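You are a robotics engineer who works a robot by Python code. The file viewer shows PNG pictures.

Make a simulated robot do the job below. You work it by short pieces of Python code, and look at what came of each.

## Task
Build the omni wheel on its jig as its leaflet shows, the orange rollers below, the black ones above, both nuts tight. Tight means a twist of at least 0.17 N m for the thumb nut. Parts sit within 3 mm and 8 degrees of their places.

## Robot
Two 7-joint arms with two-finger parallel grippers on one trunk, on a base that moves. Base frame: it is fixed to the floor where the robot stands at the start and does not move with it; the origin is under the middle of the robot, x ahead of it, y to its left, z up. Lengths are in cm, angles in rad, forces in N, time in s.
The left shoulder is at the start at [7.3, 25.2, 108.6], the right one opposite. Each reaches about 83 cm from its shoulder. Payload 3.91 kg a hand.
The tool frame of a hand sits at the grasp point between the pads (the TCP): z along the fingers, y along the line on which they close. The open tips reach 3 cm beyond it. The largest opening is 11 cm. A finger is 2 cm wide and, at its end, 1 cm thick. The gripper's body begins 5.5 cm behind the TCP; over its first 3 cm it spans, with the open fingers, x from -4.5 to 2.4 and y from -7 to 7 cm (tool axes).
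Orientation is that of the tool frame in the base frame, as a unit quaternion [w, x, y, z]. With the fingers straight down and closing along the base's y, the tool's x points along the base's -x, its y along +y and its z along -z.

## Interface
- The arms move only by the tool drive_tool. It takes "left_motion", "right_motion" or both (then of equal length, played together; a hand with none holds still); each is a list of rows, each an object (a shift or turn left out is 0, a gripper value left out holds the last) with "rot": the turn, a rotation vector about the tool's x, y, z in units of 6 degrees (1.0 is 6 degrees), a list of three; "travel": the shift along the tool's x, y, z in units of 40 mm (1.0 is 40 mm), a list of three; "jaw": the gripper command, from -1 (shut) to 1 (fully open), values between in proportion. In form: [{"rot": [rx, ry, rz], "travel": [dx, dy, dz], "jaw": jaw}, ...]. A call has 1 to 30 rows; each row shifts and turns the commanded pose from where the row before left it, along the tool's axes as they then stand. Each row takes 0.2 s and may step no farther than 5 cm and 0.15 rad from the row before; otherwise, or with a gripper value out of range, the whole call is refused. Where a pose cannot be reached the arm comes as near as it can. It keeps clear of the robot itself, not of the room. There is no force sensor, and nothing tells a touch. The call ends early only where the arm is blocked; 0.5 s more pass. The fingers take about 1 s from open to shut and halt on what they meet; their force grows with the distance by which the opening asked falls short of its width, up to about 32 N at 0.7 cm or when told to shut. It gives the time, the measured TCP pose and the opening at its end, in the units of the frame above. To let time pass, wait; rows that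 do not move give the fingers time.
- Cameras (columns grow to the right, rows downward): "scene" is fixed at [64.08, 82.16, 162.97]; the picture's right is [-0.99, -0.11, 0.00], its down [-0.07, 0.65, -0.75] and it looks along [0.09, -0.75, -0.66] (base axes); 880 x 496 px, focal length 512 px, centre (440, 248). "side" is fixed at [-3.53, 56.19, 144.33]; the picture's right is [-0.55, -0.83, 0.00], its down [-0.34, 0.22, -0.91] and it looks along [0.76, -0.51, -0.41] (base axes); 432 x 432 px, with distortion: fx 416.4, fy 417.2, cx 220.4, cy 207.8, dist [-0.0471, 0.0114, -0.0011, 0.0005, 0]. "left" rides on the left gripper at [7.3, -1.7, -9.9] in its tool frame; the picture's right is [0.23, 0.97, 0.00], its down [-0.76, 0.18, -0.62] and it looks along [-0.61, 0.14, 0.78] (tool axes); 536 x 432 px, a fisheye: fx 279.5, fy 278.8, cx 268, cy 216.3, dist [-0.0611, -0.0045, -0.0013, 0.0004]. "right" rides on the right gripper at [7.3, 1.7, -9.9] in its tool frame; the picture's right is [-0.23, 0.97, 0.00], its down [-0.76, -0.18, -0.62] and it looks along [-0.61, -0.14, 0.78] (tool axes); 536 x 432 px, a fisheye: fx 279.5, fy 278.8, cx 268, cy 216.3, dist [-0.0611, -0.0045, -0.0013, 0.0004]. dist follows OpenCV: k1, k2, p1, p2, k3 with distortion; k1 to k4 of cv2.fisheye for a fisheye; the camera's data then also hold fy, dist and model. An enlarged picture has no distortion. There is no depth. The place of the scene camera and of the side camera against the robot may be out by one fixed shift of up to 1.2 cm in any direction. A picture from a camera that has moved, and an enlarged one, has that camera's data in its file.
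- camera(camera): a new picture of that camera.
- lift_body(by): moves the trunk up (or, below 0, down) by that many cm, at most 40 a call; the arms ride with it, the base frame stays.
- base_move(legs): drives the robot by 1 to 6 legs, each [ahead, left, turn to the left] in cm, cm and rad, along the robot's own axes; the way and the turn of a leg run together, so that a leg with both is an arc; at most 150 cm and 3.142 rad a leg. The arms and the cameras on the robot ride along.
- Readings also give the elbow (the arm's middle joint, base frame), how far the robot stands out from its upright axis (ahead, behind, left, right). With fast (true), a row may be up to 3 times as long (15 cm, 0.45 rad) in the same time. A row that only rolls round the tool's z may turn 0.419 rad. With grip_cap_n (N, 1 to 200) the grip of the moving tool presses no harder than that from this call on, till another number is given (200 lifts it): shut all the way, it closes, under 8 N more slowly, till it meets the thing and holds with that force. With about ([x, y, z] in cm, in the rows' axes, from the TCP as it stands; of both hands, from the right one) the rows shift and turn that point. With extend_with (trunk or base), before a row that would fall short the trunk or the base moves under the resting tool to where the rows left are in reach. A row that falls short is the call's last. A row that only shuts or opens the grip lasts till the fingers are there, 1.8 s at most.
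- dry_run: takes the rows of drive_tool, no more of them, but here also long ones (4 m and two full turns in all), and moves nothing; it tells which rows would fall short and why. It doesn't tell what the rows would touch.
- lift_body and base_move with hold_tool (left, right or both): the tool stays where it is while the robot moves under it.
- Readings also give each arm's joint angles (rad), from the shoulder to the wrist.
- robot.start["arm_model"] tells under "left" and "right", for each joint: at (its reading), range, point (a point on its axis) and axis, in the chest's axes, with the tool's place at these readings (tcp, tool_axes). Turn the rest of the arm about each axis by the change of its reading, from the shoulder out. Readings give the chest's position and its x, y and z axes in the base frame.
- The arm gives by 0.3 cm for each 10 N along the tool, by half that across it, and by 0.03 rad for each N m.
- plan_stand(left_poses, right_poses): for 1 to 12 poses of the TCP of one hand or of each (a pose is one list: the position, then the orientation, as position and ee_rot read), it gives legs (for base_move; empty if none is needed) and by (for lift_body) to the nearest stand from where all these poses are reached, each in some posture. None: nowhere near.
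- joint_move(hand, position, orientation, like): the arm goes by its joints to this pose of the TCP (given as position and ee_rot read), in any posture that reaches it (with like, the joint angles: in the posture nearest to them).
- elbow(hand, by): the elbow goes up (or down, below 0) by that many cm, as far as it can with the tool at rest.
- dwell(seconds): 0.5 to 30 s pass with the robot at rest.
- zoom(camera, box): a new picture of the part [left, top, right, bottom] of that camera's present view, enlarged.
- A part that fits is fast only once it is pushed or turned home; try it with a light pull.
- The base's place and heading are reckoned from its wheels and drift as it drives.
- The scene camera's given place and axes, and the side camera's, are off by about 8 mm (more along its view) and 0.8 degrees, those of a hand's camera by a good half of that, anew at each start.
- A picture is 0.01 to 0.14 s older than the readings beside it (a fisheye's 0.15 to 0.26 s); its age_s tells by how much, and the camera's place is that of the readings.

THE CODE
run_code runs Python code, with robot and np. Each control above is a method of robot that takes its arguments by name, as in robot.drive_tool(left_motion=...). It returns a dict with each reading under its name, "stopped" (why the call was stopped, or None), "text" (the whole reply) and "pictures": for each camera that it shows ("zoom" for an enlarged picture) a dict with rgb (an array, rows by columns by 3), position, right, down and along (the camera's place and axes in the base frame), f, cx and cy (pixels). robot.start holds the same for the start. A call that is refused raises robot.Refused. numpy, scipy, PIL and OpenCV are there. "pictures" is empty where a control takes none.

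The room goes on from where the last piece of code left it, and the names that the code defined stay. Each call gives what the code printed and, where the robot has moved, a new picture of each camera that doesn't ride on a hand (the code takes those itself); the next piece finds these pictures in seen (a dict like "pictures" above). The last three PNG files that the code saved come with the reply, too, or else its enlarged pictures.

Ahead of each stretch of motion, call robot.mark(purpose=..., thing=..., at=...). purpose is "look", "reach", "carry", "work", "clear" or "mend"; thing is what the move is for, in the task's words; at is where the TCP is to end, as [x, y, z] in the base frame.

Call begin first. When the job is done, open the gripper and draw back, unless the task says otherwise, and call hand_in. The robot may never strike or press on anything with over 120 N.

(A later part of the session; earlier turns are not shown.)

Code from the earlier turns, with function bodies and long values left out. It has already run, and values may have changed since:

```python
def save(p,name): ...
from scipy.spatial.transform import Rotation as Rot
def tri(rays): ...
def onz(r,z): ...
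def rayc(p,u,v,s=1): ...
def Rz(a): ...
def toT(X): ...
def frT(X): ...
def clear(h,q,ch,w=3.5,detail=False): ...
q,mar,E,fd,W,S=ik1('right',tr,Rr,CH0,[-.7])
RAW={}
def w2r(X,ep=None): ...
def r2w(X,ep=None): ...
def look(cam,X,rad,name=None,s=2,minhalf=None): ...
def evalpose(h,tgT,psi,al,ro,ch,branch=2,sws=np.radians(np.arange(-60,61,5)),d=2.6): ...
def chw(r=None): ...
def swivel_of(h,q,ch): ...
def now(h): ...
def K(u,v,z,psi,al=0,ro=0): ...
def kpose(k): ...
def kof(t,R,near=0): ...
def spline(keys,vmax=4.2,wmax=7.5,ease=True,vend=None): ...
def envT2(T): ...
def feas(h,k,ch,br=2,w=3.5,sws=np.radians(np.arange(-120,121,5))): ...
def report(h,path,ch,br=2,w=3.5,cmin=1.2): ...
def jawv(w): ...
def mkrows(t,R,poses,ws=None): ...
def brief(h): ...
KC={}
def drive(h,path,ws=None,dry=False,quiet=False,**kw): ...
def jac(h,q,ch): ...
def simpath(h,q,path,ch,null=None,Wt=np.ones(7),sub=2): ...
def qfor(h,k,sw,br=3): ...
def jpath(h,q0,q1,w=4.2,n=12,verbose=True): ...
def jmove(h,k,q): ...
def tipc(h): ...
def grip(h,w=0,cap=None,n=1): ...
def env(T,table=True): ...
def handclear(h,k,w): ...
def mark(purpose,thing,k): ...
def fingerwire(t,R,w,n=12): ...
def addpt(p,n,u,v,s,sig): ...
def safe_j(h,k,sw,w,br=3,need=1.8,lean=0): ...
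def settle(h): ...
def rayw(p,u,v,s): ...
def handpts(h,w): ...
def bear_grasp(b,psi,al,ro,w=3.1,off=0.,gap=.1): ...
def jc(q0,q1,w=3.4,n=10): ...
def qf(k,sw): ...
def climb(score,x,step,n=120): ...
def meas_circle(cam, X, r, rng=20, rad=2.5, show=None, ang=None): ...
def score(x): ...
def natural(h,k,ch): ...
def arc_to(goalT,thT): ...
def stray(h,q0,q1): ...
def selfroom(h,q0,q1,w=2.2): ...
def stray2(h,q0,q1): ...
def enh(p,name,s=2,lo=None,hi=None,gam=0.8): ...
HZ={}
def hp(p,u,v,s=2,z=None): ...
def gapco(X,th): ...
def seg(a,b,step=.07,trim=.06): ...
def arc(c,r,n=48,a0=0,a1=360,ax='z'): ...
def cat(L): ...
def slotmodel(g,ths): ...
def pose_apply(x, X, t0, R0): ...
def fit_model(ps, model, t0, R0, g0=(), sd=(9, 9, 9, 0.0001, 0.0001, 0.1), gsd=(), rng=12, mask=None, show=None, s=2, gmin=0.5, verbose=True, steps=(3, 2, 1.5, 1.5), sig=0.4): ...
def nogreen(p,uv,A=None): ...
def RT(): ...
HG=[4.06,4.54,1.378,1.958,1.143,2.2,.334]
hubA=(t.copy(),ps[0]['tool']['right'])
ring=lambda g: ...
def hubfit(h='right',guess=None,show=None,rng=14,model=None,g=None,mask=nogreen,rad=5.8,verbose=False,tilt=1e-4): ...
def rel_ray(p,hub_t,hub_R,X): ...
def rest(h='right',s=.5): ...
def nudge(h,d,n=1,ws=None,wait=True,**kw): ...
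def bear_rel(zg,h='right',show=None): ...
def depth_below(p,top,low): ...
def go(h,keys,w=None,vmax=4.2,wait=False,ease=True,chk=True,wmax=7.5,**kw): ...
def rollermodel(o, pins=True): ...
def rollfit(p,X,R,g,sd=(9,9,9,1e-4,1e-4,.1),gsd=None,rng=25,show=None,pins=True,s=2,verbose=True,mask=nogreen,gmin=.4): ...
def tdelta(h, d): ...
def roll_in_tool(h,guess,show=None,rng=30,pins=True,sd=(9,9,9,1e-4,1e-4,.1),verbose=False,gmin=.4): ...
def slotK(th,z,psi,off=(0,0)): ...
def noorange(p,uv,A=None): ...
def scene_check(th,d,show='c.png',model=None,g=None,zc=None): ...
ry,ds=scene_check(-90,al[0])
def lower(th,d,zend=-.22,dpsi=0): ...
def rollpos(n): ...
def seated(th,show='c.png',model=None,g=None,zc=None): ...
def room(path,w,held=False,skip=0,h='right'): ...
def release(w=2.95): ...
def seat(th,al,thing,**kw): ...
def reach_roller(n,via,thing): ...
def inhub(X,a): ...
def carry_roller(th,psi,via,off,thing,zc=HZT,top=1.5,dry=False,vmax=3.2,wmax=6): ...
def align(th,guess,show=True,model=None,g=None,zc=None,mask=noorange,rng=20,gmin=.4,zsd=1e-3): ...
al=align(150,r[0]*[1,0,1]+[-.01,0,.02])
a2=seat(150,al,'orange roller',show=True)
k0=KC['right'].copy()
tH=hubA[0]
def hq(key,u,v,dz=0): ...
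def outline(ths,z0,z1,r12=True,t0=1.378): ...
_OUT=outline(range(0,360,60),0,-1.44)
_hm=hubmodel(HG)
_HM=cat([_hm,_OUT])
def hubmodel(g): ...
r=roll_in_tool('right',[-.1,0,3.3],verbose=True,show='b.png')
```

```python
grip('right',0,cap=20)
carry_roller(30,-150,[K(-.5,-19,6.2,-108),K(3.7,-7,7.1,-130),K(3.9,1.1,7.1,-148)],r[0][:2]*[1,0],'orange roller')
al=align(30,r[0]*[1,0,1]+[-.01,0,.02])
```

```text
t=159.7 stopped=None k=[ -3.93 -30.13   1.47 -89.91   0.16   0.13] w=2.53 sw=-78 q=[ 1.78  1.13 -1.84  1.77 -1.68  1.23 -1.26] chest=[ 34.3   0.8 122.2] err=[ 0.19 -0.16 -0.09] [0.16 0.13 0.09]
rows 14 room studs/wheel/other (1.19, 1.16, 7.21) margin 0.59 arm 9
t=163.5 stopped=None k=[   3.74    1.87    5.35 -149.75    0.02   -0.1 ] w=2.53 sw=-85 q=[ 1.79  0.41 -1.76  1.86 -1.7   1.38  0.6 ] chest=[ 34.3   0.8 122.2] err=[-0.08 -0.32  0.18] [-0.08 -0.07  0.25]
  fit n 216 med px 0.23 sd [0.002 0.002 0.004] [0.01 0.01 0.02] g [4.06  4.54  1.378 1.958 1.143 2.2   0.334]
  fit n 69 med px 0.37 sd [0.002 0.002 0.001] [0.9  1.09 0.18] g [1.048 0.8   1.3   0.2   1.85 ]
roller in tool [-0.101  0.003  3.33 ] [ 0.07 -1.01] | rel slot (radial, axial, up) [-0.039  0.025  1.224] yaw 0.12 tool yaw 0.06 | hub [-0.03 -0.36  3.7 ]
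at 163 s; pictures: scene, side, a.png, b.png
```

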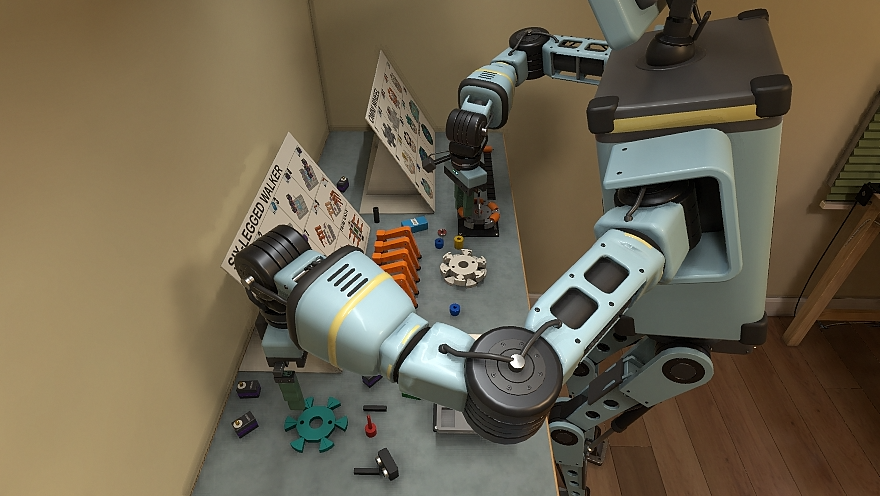

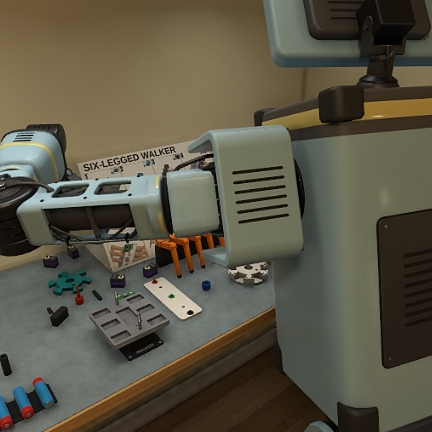

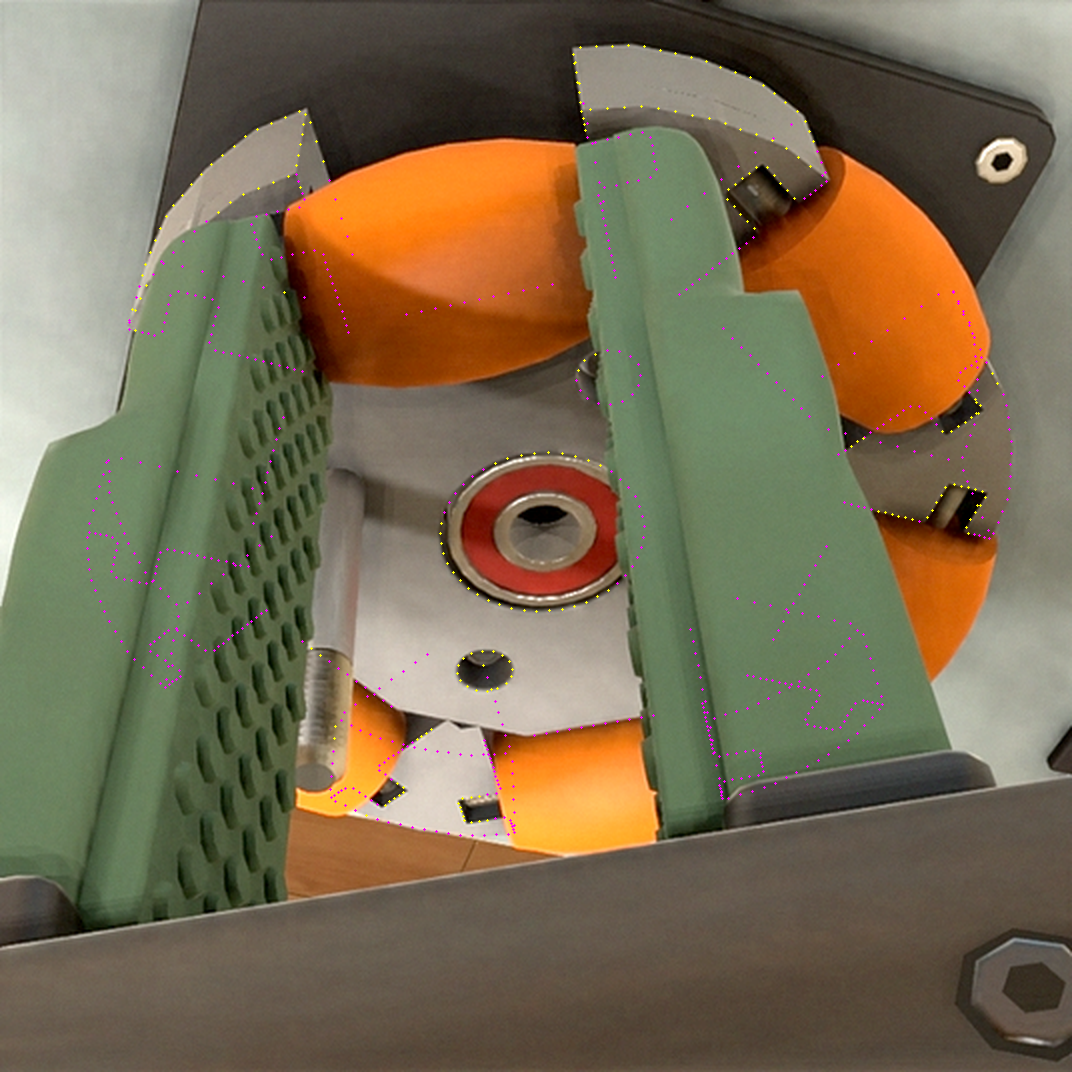

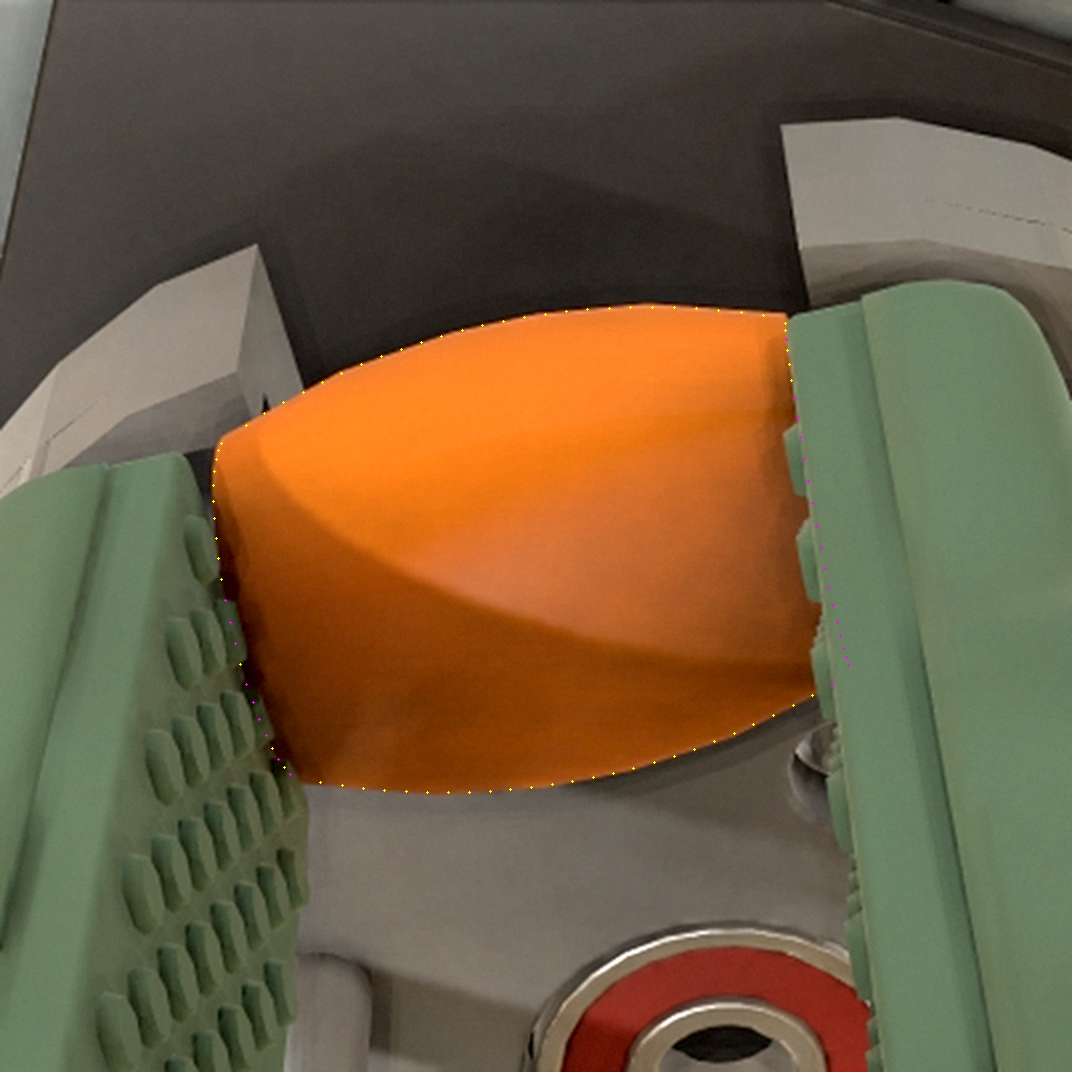

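```python
def armroom(h,path,w):
    Q=simpath(h,np.array(S[h+'_joint angles']),path,chw()); m={}
    for q in Q[1::2]:
        for n,v in clear(h,q,chw(),w,True).items():
            if n not in('jig','rol'): m[n]=min(m.get(n,9),v)
    return m
def reach_roller(n,via,thing,z=1.55):
    c=rollpos(n); kg=K(c[0]-.1,c[1]-.08,z,-90); keys=list(via)+[kg+[.1,.5,2.6,0,0,0],kg+[0,0,1.1,0,0,0],kg]
    path=spline([KC['right']]+keys); rm=room(np.vstack([KC['right'],path]),3.45,False,skip=-2); am=armroom('right',path,3.5); print('room',rm,am); assert rm[0]>.35 and min([9]+list(am.values()))>2
    mark('reach',thing,kg); go('right',keys,w=[None,None]+[3.45]*(len(path)-2),wait=True)
    r=roll_in_tool('right',[0,0,3.3],show='b.png',verbose=True,gmin=.25 if n[0]=='b' else .4); print('roller in tool',r[0].round(3),r[1].round(2)); return r
al[0][2]-=.04
a2=seat(30,al,'orange roller',show=False)
assert a2[0][2]<-.08
mark('clear','orange roller',KC['right']+[0,0,1.8,0,0,0]); release(); k0=KC['right'].copy()
r=reach_roller('o5',[k0+[0,0,1.7,0,0,0],K(3.6,-6.5,6.6,-133),K(-3.2,-29,5.2,-96)],'orange roller',1.56); seated([-90,-150,-30,150,30])
```

```text
t=165.1 stopped=None k=[   3.9     1.92    3.83 -149.69   -0.05   -0.  ] w=2.53 sw=-85 q=[ 1.77  0.4  -1.78  1.84 -1.73  1.36  0.59] chest=[ 34.3   0.8 122.2] err=[ 0.04 -0.27  0.09] [-0.03  0.04  0.31]
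  fit n 165 med px 0.25 sd [0.003 0.002 0.004] [0.01 0.01 0.03] g [4.06  4.54  1.378 1.958 1.143 2.2   0.334]
  fit n 67 med px 0.41 sd [0.002 0.003 0.001] [0.9  1.08 0.23] g [1.048 0.8   1.3   0.2   1.85 ]
roller in tool [-0.102  0.001  3.33 ] [-0.   -0.79] | rel slot (radial, axial, up) [ 0.016 -0.035 -0.29 ] yaw 0.26 tool yaw 0.26 | hub [ 0.13 -0.25  3.76]
t=165.7 stopped=None k=[   4.08    1.93    3.73 -149.75    0.     -0.07] w=2.92 sw=-85 q=[ 1.77  0.4  -1.78  1.83 -1.73  1.36  0.59] chest=[ 34.3   0.8 122.2] err=[ 0.22 -0.26 -0.01] [-0.06 -0.04  0.25]
room (0.81, 1.95, 6.64) {'right': 5.7, 'table': 4.3}
t=169.0 stopped=None k=[ -3.89 -34.57   1.56 -89.9    0.02  -0.1 ] w=3.4 sw=-77 q=[ 1.79  1.15 -1.85  1.64 -1.63  1.22 -1.41] chest=[ 34.3   0.8 122.2] err=[ 0.24 -0.22 -0.  ] [ 0.02 -0.1   0.1 ]
  fit n 104 med px 0.17 sd [0.001 0.004 0.007] [0.01 0.01 0.06] g [1.048 0.8   1.3   0.2   1.85 ]
roller in tool [-0.064 -0.035  3.402] [-0.14 -0.  ]
at 169 s; pictures: scene, side, b.png, c.png
```

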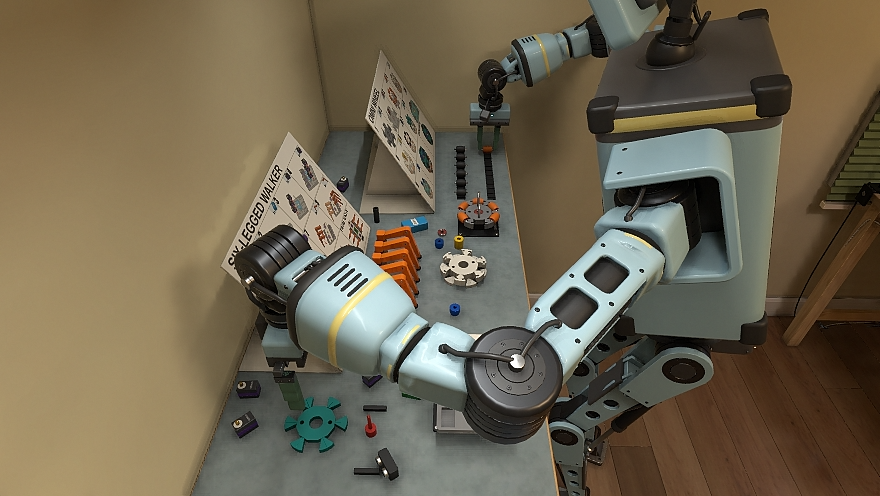

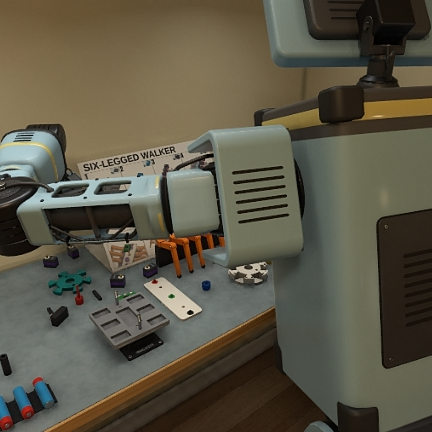

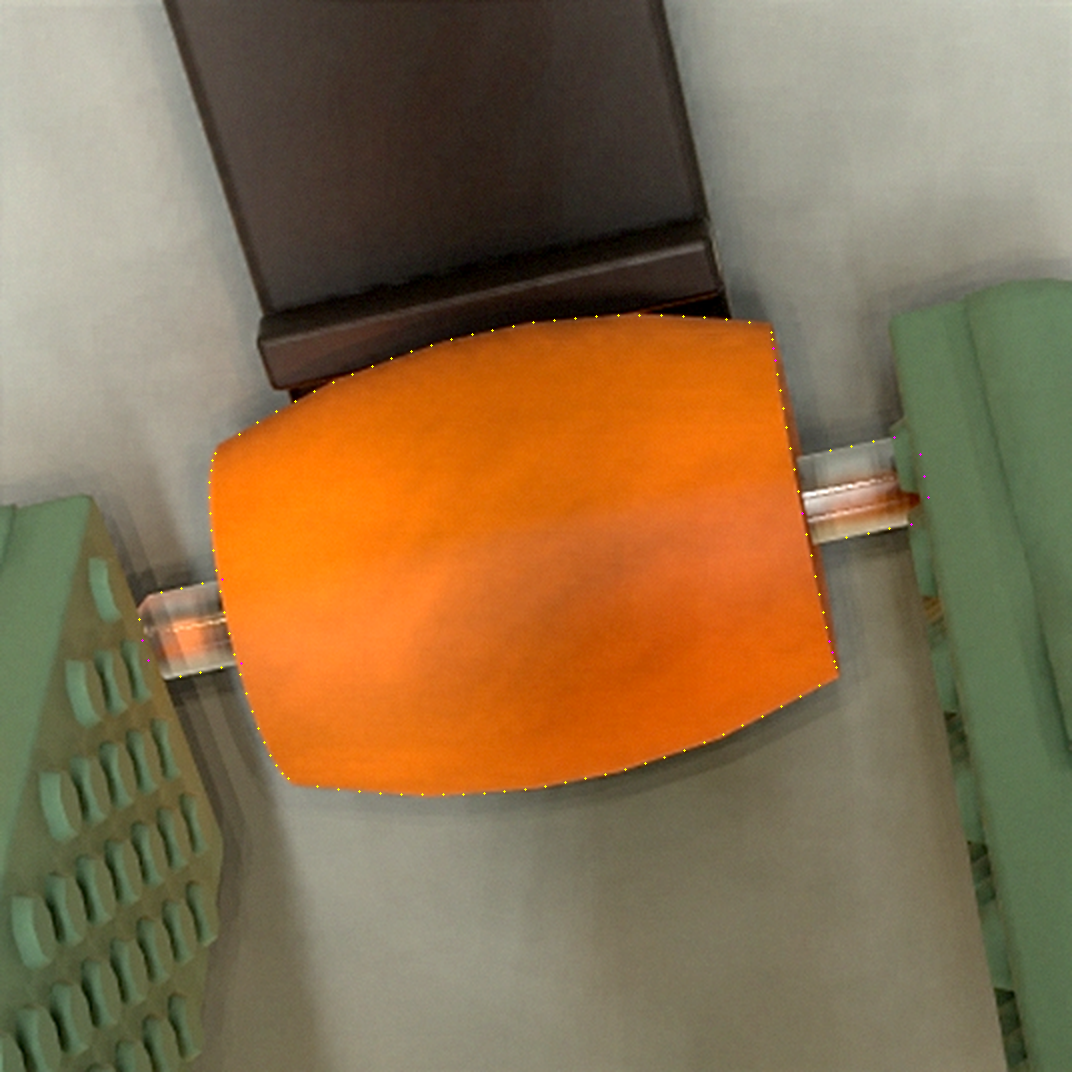

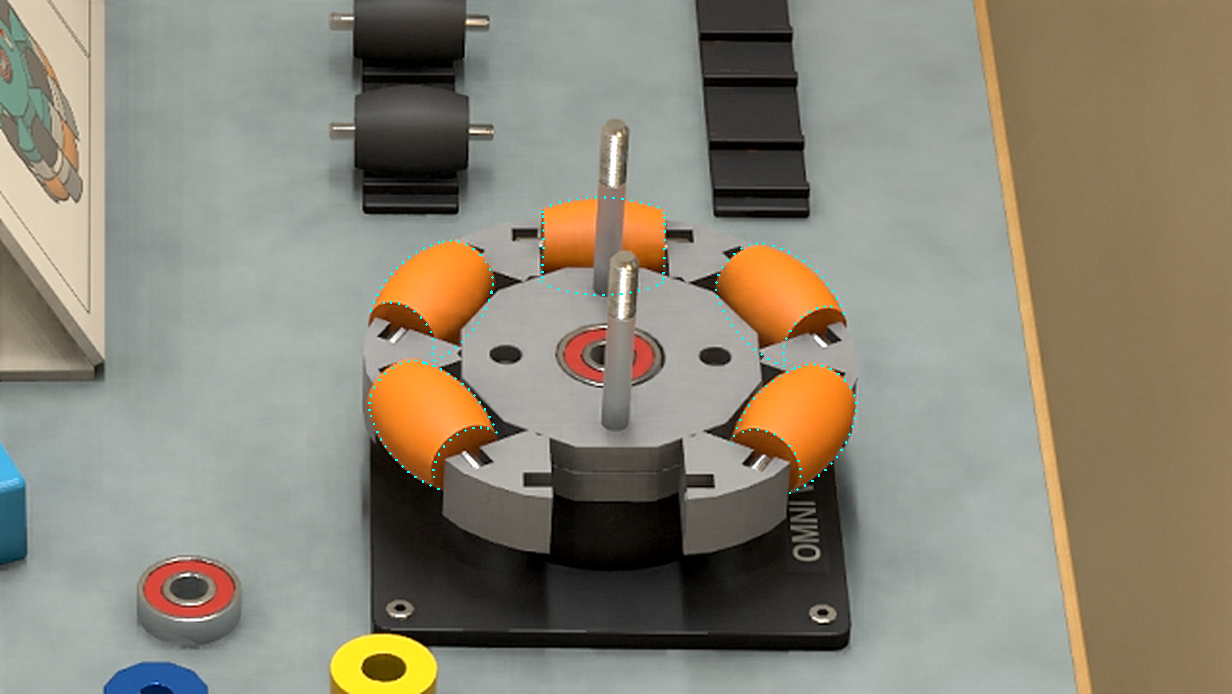

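```python
def take(r,cap=20):
    dz=r[0][2]-3.31
    if abs(dz)>.06: 
        drive('right',np.array([KC['right']+[0,0,-dz,0,0,0]]),quiet=True)
    else: dz=0
    grip('right',0,cap=cap); g=r[0]*[1,0,1]+[-.01,0,.02-dz]; return g
g=take(r)
carry_roller(90,-90,[K(-2.6,-22,6.4,-90),K(-.4,-6,10.1,-90),K(0,2.5,10.3,-90),K(0,4.5,8.8,-90)],g[:2],'orange roller')
al=align(90,g); ry,ds=scene_check(90,al[0]); print('scene says',ds.round(3))
```

```text
t=170.1 stopped=None k=[ -3.93 -34.63   1.56 -89.87   0.    -0.09] w=2.51 sw=-77 q=[ 1.78  1.15 -1.85  1.65 -1.63  1.22 -1.41] chest=[ 34.3   0.8 122.2] err=[ 0.2  -0.28  0.1 ] [ 0.   -0.09  0.13]
rows 17 room studs/wheel/other (0.22, 4.19, 10.24) margin 0.45 arm 9
Traceback (most recent call last):
  File "code129", line 8, in <module>
    carry_roller(90,-90,[K(-2.6,-22,6.4,-90),K(-.4,-6,10.1,-90),K(0,2.5,10.3,-90),K(0,4.5,8.8,-90)],g[:2],'orange roller')
    ~~~~~~~~~~~~^^^^^^^^^^^^^^^^^^^^^^^^^^^^^^^^^^^^^^^^^^^^^^^^^^^^^^^^^^^^^^^^^^^^^^^^^^^^^^^^^^^^^^^^^^^^^^^^^^^^^^^^^^
  File "code121", line 6, in carry_roller
    assert rm[0]>.45 and rm[1]>.1
           ^^^^^^^^^^^^^^^^^^^^^^
AssertionError
at 170 s; pictures: scene, side
```

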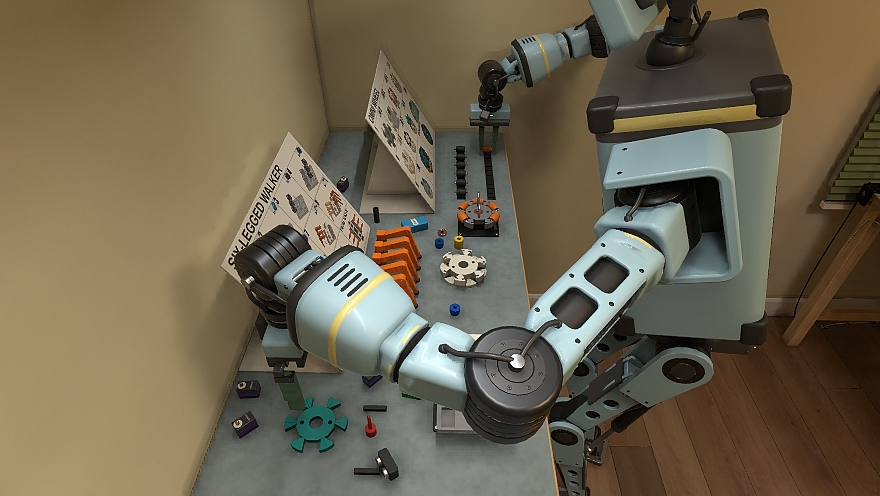

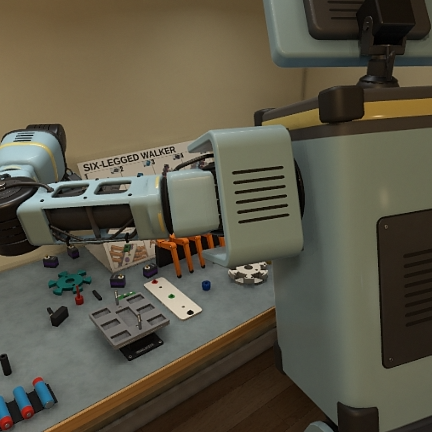

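```python
rr=roll_in_tool('right',g,pins=False,rng=10,sd=(9,9,.3,.03,.03,.02)); print(rr[0].round(3),rr[1].round(1),g)
carry_roller(90,-90,[K(-2.6,-22,6.6,-90),K(-.4,-6,10.6,-90),K(0,2.6,11.0,-90),K(0,5.2,9.2,-90)],g[:2],'orange roller')
al=align(90,g); ry,ds=scene_check(90,al[0]); print('scene says',ds.round(3))
```

```text
[-0.153  0.018  3.273] [ 0.2 -0.9] [-0.074  0.     3.33 ]
rows 17 room studs/wheel/other (0.66, 4.51, 10.24) margin 0.45 arm 9
t=174.4 stopped=None k=[  0.14   4.02   5.25 -89.83  -0.    -0.04] w=2.51 sw=-83 q=[ 1.82  0.39 -1.81  1.99 -1.72  1.36 -0.3 ] chest=[ 34.2   0.7 122.3] err=[ 0.12 -0.35  0.08] [-0.   -0.04  0.17]
  fit n 189 med px 0.23 sd [0.001 0.003 0.004] [0.01 0.01 0.02] g [4.06  4.54  1.378 1.958 1.143 2.2   0.334]
  fit n 65 med px 0.33 sd [0.003 0.001 0.001] [1.69 0.46 0.22] g [1.048 0.8   1.3   0.2   1.85 ]
roller in tool [-0.178 -0.003  3.33 ] [-0.26  0.57] | rel slot (radial, axial, up) [-0.155 -0.082  1.164] yaw -0.28 tool yaw -0.02 | hub [ 0.12 -0.31  3.7 ]
scene says [-0.148 -0.096  1.164]
at 174 s; pictures: scene, side, a.png, b.png, c.png
```

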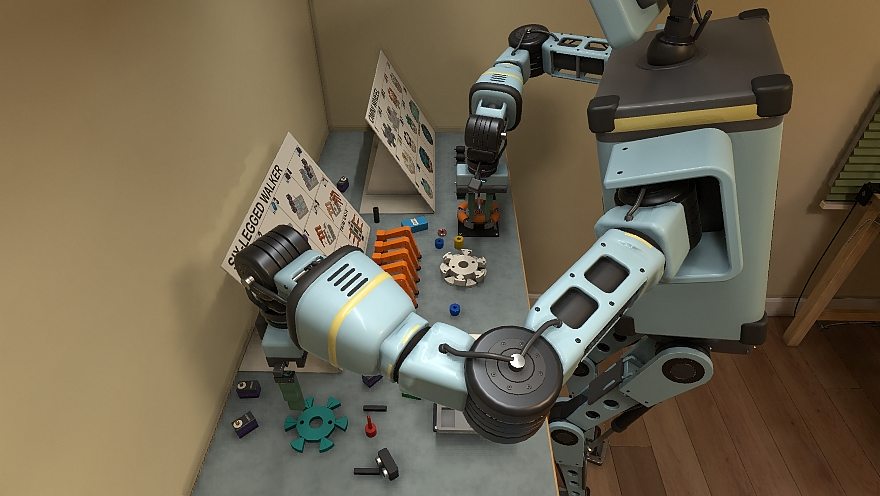

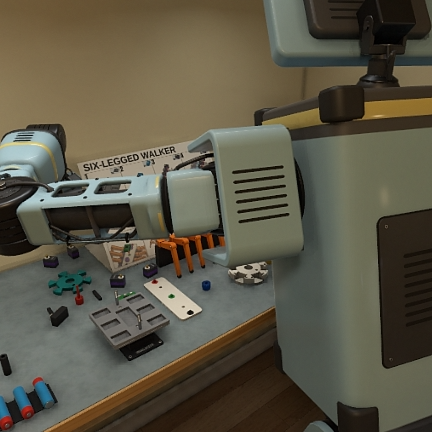

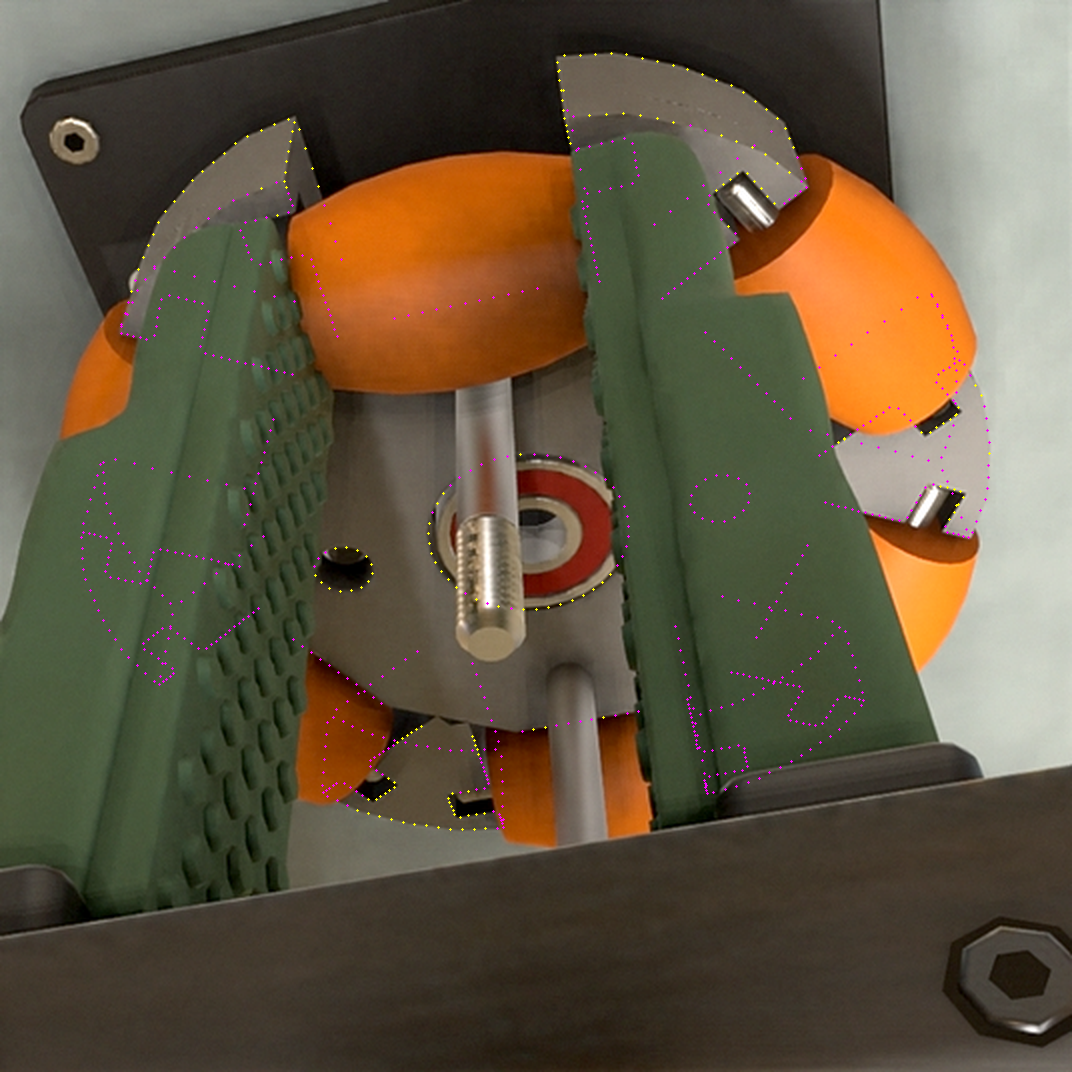

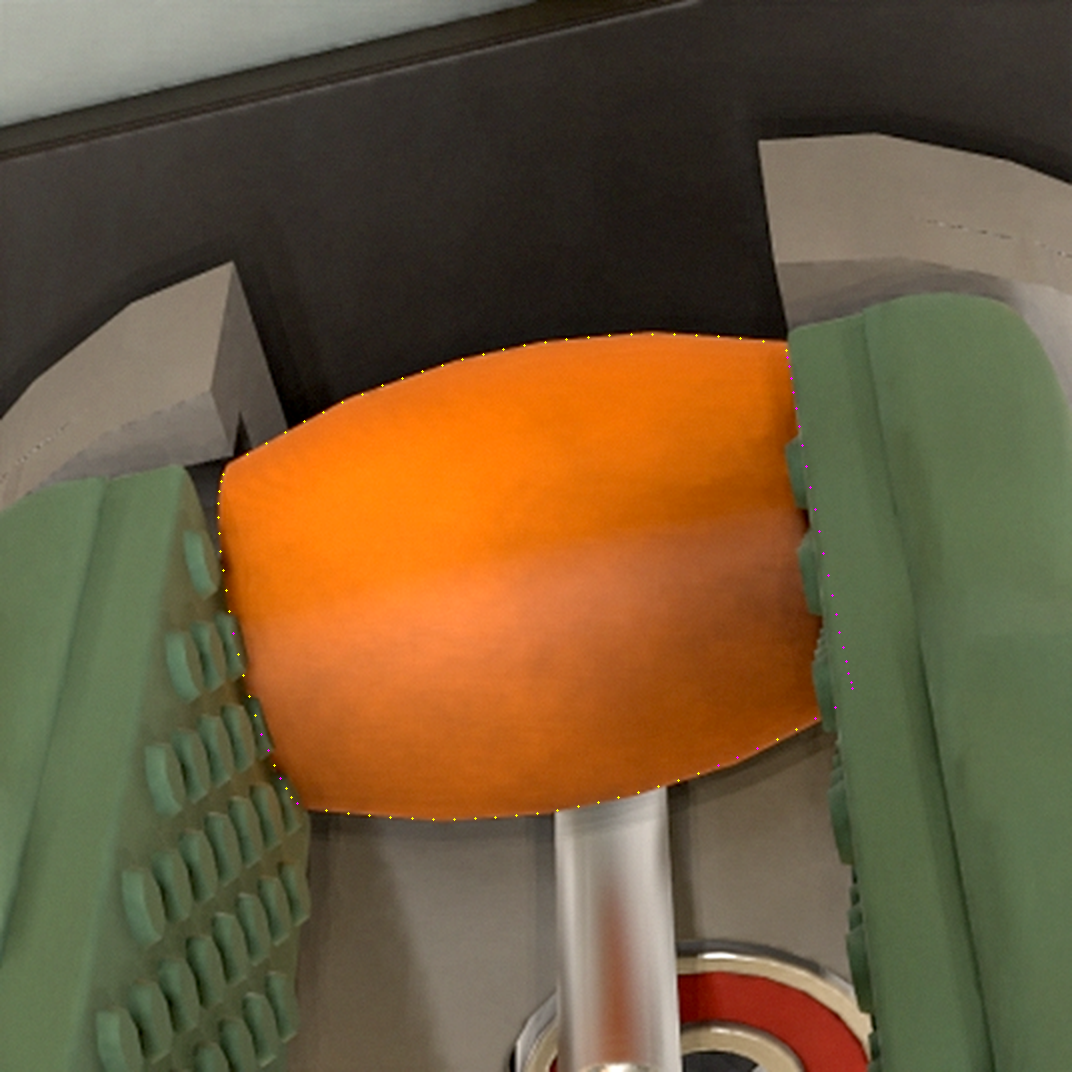

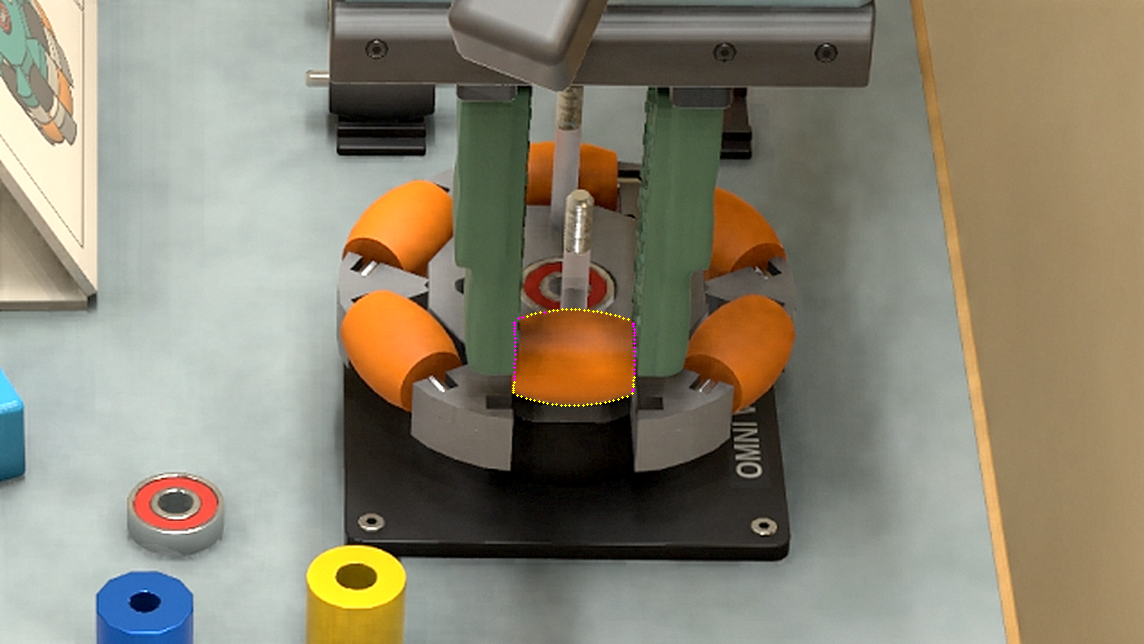

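```python
al[0][:2]=[-.15,-.088]
a2=seat(90,al,'orange roller',show=False)
assert a2[0][2]<-.08
mark('clear','orange roller',KC['right']+[0,0,1.8,0,0,0]); release(); k0=KC['right'].copy()
kw_=K(3.9,17.3,4.2,-160.3); keys=[k0+[0,.1,1.7,0,0,0],K(.8,8.5,6.6,-108),K(3.6,16.3,5.8,-155),kw_]
path=spline([k0]+keys); ws=[None,None]+list(np.minimum(7.6,np.linspace(4,12,len(path)-2)))
print(room(np.vstack([k0,path[:3]]),3.2),room(path[2:],7.6),armroom('right',path,7.6))
mark('reach','white middle plate',K(3.9,17.3,1.0,-160.3)); go('right',keys,w=ws,wait=True)
seated([-90,-150,-30,150,30,90])
pw=look('right',w2r(frT([3.9,17.3,2.1])),6); enh(pw,'a.png',2,gam=1)
save(RAW['right'][1],'rt.png')
```

```text
t=176.0 stopped=None k=[  0.06   4.07   3.83 -89.82  -0.02  -0.02] w=2.51 sw=-84 q=[ 1.79  0.39 -1.82  1.98 -1.75  1.34 -0.3 ] chest=[ 34.2   0.7 122.3] err=[ 0.13 -0.46  0.07] [-0.02 -0.02  0.18]
  fit n 126 med px 0.28 sd [0.002 0.004 0.005] [0.01 0.01 0.04] g [4.06  4.54  1.378 1.958 1.143 2.2   0.334]
  fit n 65 med px 0.36 sd [0.003 0.001 0.001] [1.35 0.51 0.26] g [1.048 0.8   1.3   0.2   1.85 ]
roller in tool [-0.175  0.002  3.329] [-0.02 -0.49] | rel slot (radial, axial, up) [ 0.017  0.022 -0.217] yaw 0.01 tool yaw 0.03 | hub [ 0.04 -0.48  3.71]
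t=176.6 stopped=None k=[  0.06   4.07   3.83 -89.82  -0.02  -0.02] w=2.93 sw=-84 q=[ 1.79  0.39 -1.82  1.98 -1.75  1.34 -0.3 ] chest=[ 34.2   0.7 122.3] err=[ 0.12 -0.46  0.07] [-0.02 -0.02  0.18]
(1.6, -0.12, 9.72) (5.32, 2.91, 6.58) {}
t=180.0 stopped=None k=[   3.97   17.01    4.23 -160.16    0.12   -0.04] w=7.57 sw=-89 q=[ 1.73  0.   -1.73  1.66 -1.73  1.42  0.99] chest=[ 34.3   0.8 122.2] err=[ 0.06 -0.29  0.03] [ 0.01 -0.13  0.14]
at 180 s; pictures: scene, side, c.png, a.png, rt.png
```

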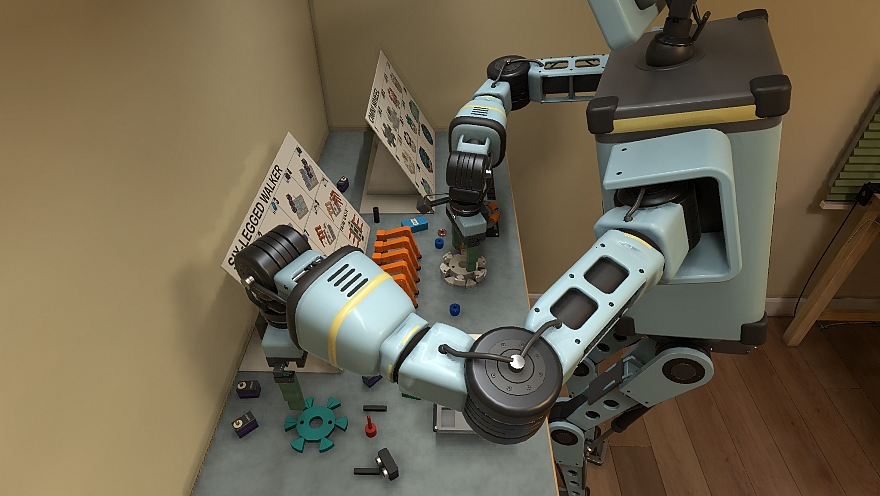

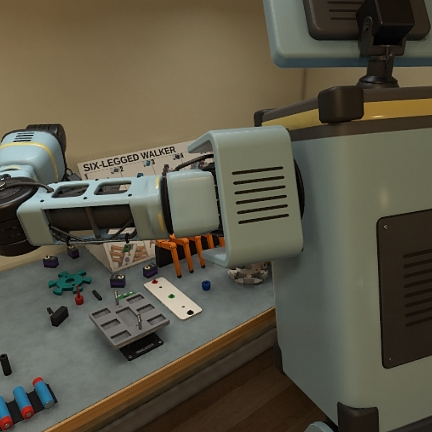

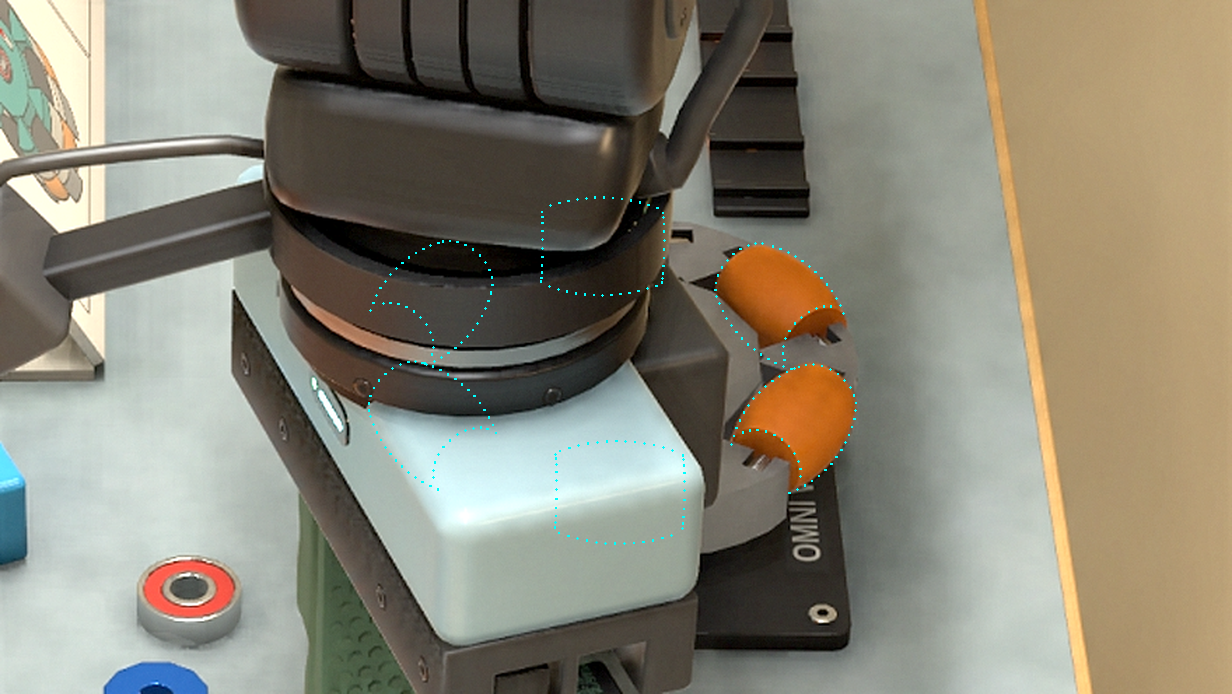

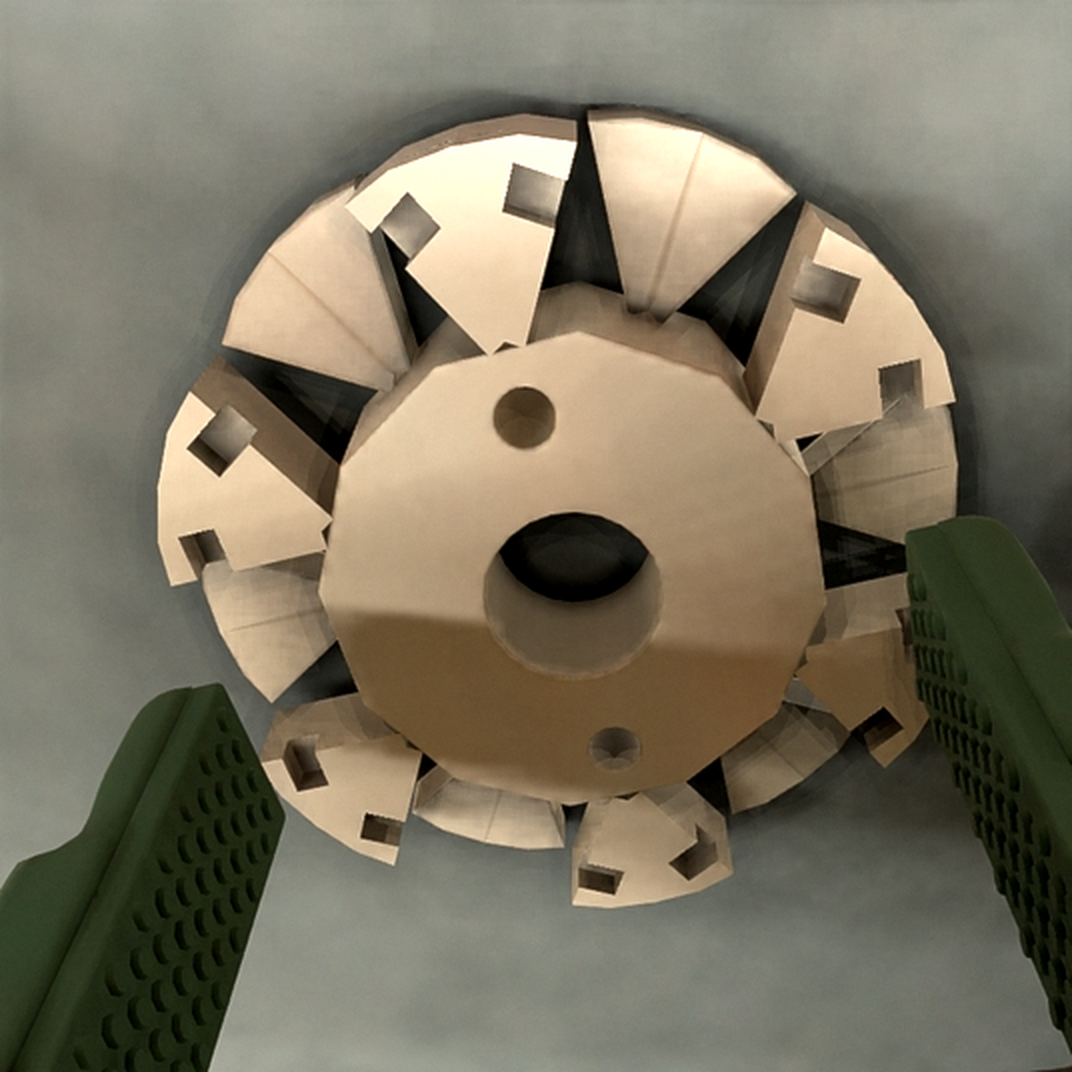

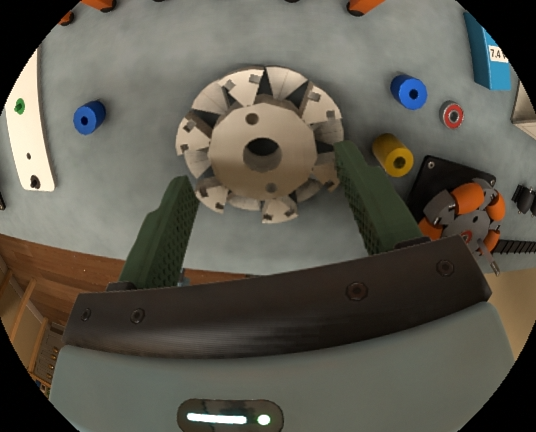

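```python
_WS=slotmodel(HG,range(30,360,60))
def wmodel(g): 
    return cat([_WS,outline(range(0,360,60),0,-g[3]),arc([0,0,0],g[0],48),arc([g[1],0,0],g[2],20),arc([-g[1],0,0],g[2],20)])
tw,Rw,gw=fit_model(pw,wmodel,w2r(frT([3.9,17.0,2.1])),RT()@Rz(np.radians(19.7)),[1.143,2.37,.35,1.44],sd=(9,9,9,1e-4,1e-4,.1),gsd=[.05,.1,.05,.1],rng=25,mask=nogreen,show='a.png',steps=(5,4,3,2,1.5,1.5))
tt,RR=pw['tool']['right']; print('plate',toT(r2w(tw)),np.degrees(Rot.from_matrix(RT().T@Rw).as_rotvec()),'in tool',(tw-tt)@RR,np.degrees(np.arctan2(*(RR.T@Rw[:,0])[[1,0]])))
# lower spokes' top level
A=tw+Rw@Rz(np.radians(-30))@[4.927,0,0]
for uv in[(588,121),(795,197),(223,345)]:
    for dz in(-1.4,-1.5,-1.6):
        X=(onz(rayc(pw,*uv,2),tw[2]+dz)-tw)@Rw; print(dz,round(np.hypot(*X[:2]),3),round(np.degrees(np.arctan2(X[1],X[0])),1),end=' | ')
    print()
# studs from the first hub picture
tH=hubA[0]
print('stud base',(onz(rayc(HZ['a_c'],458,172,2),tH[2])-tH)@RT(),(onz(rayc(HZ['a_c'],645,900,2),tH[2])-tH)@RT())
for v_ in(2.35,2.4):
    print(tri([rayc(HZ['a_c'],437,398,2),(tH+RT()@[0,v_,0],np.array([0,0,1.]))])[0][2]-tH[2])
pj=look('right',w2r(frT([0,0,4])),6); enh(pj,'b.png',2)
```

```text
fit n 619 med px 0.14 sd [0.001 0.001 0.003] [0.01 0.01 0.01] g [1.149 2.355 0.359 1.469]
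plate [ 3.982 17.029  2.116] [ 0.    -0.003 19.968] in tool [-0.022  0.027  5.12 ] -0.19276704080804935
-1.4 5.094 -15.7 | -1.5 5.081 -15.8 | -1.6 5.068 -15.8 | 
-1.4 5.051 -44.2 | -1.5 5.044 -44.5 | -1.6 5.037 -44.8 | 
-1.4 5.063 44.1 | -1.5 5.071 44.5 | -1.6 5.08 45.0 | 
stud base [-0.02   2.338  0.   ] [ 0.011 -2.36   0.   ]
4.275101374444176
4.426674856305283
at 180 s; pictures: a.png, b.png
```

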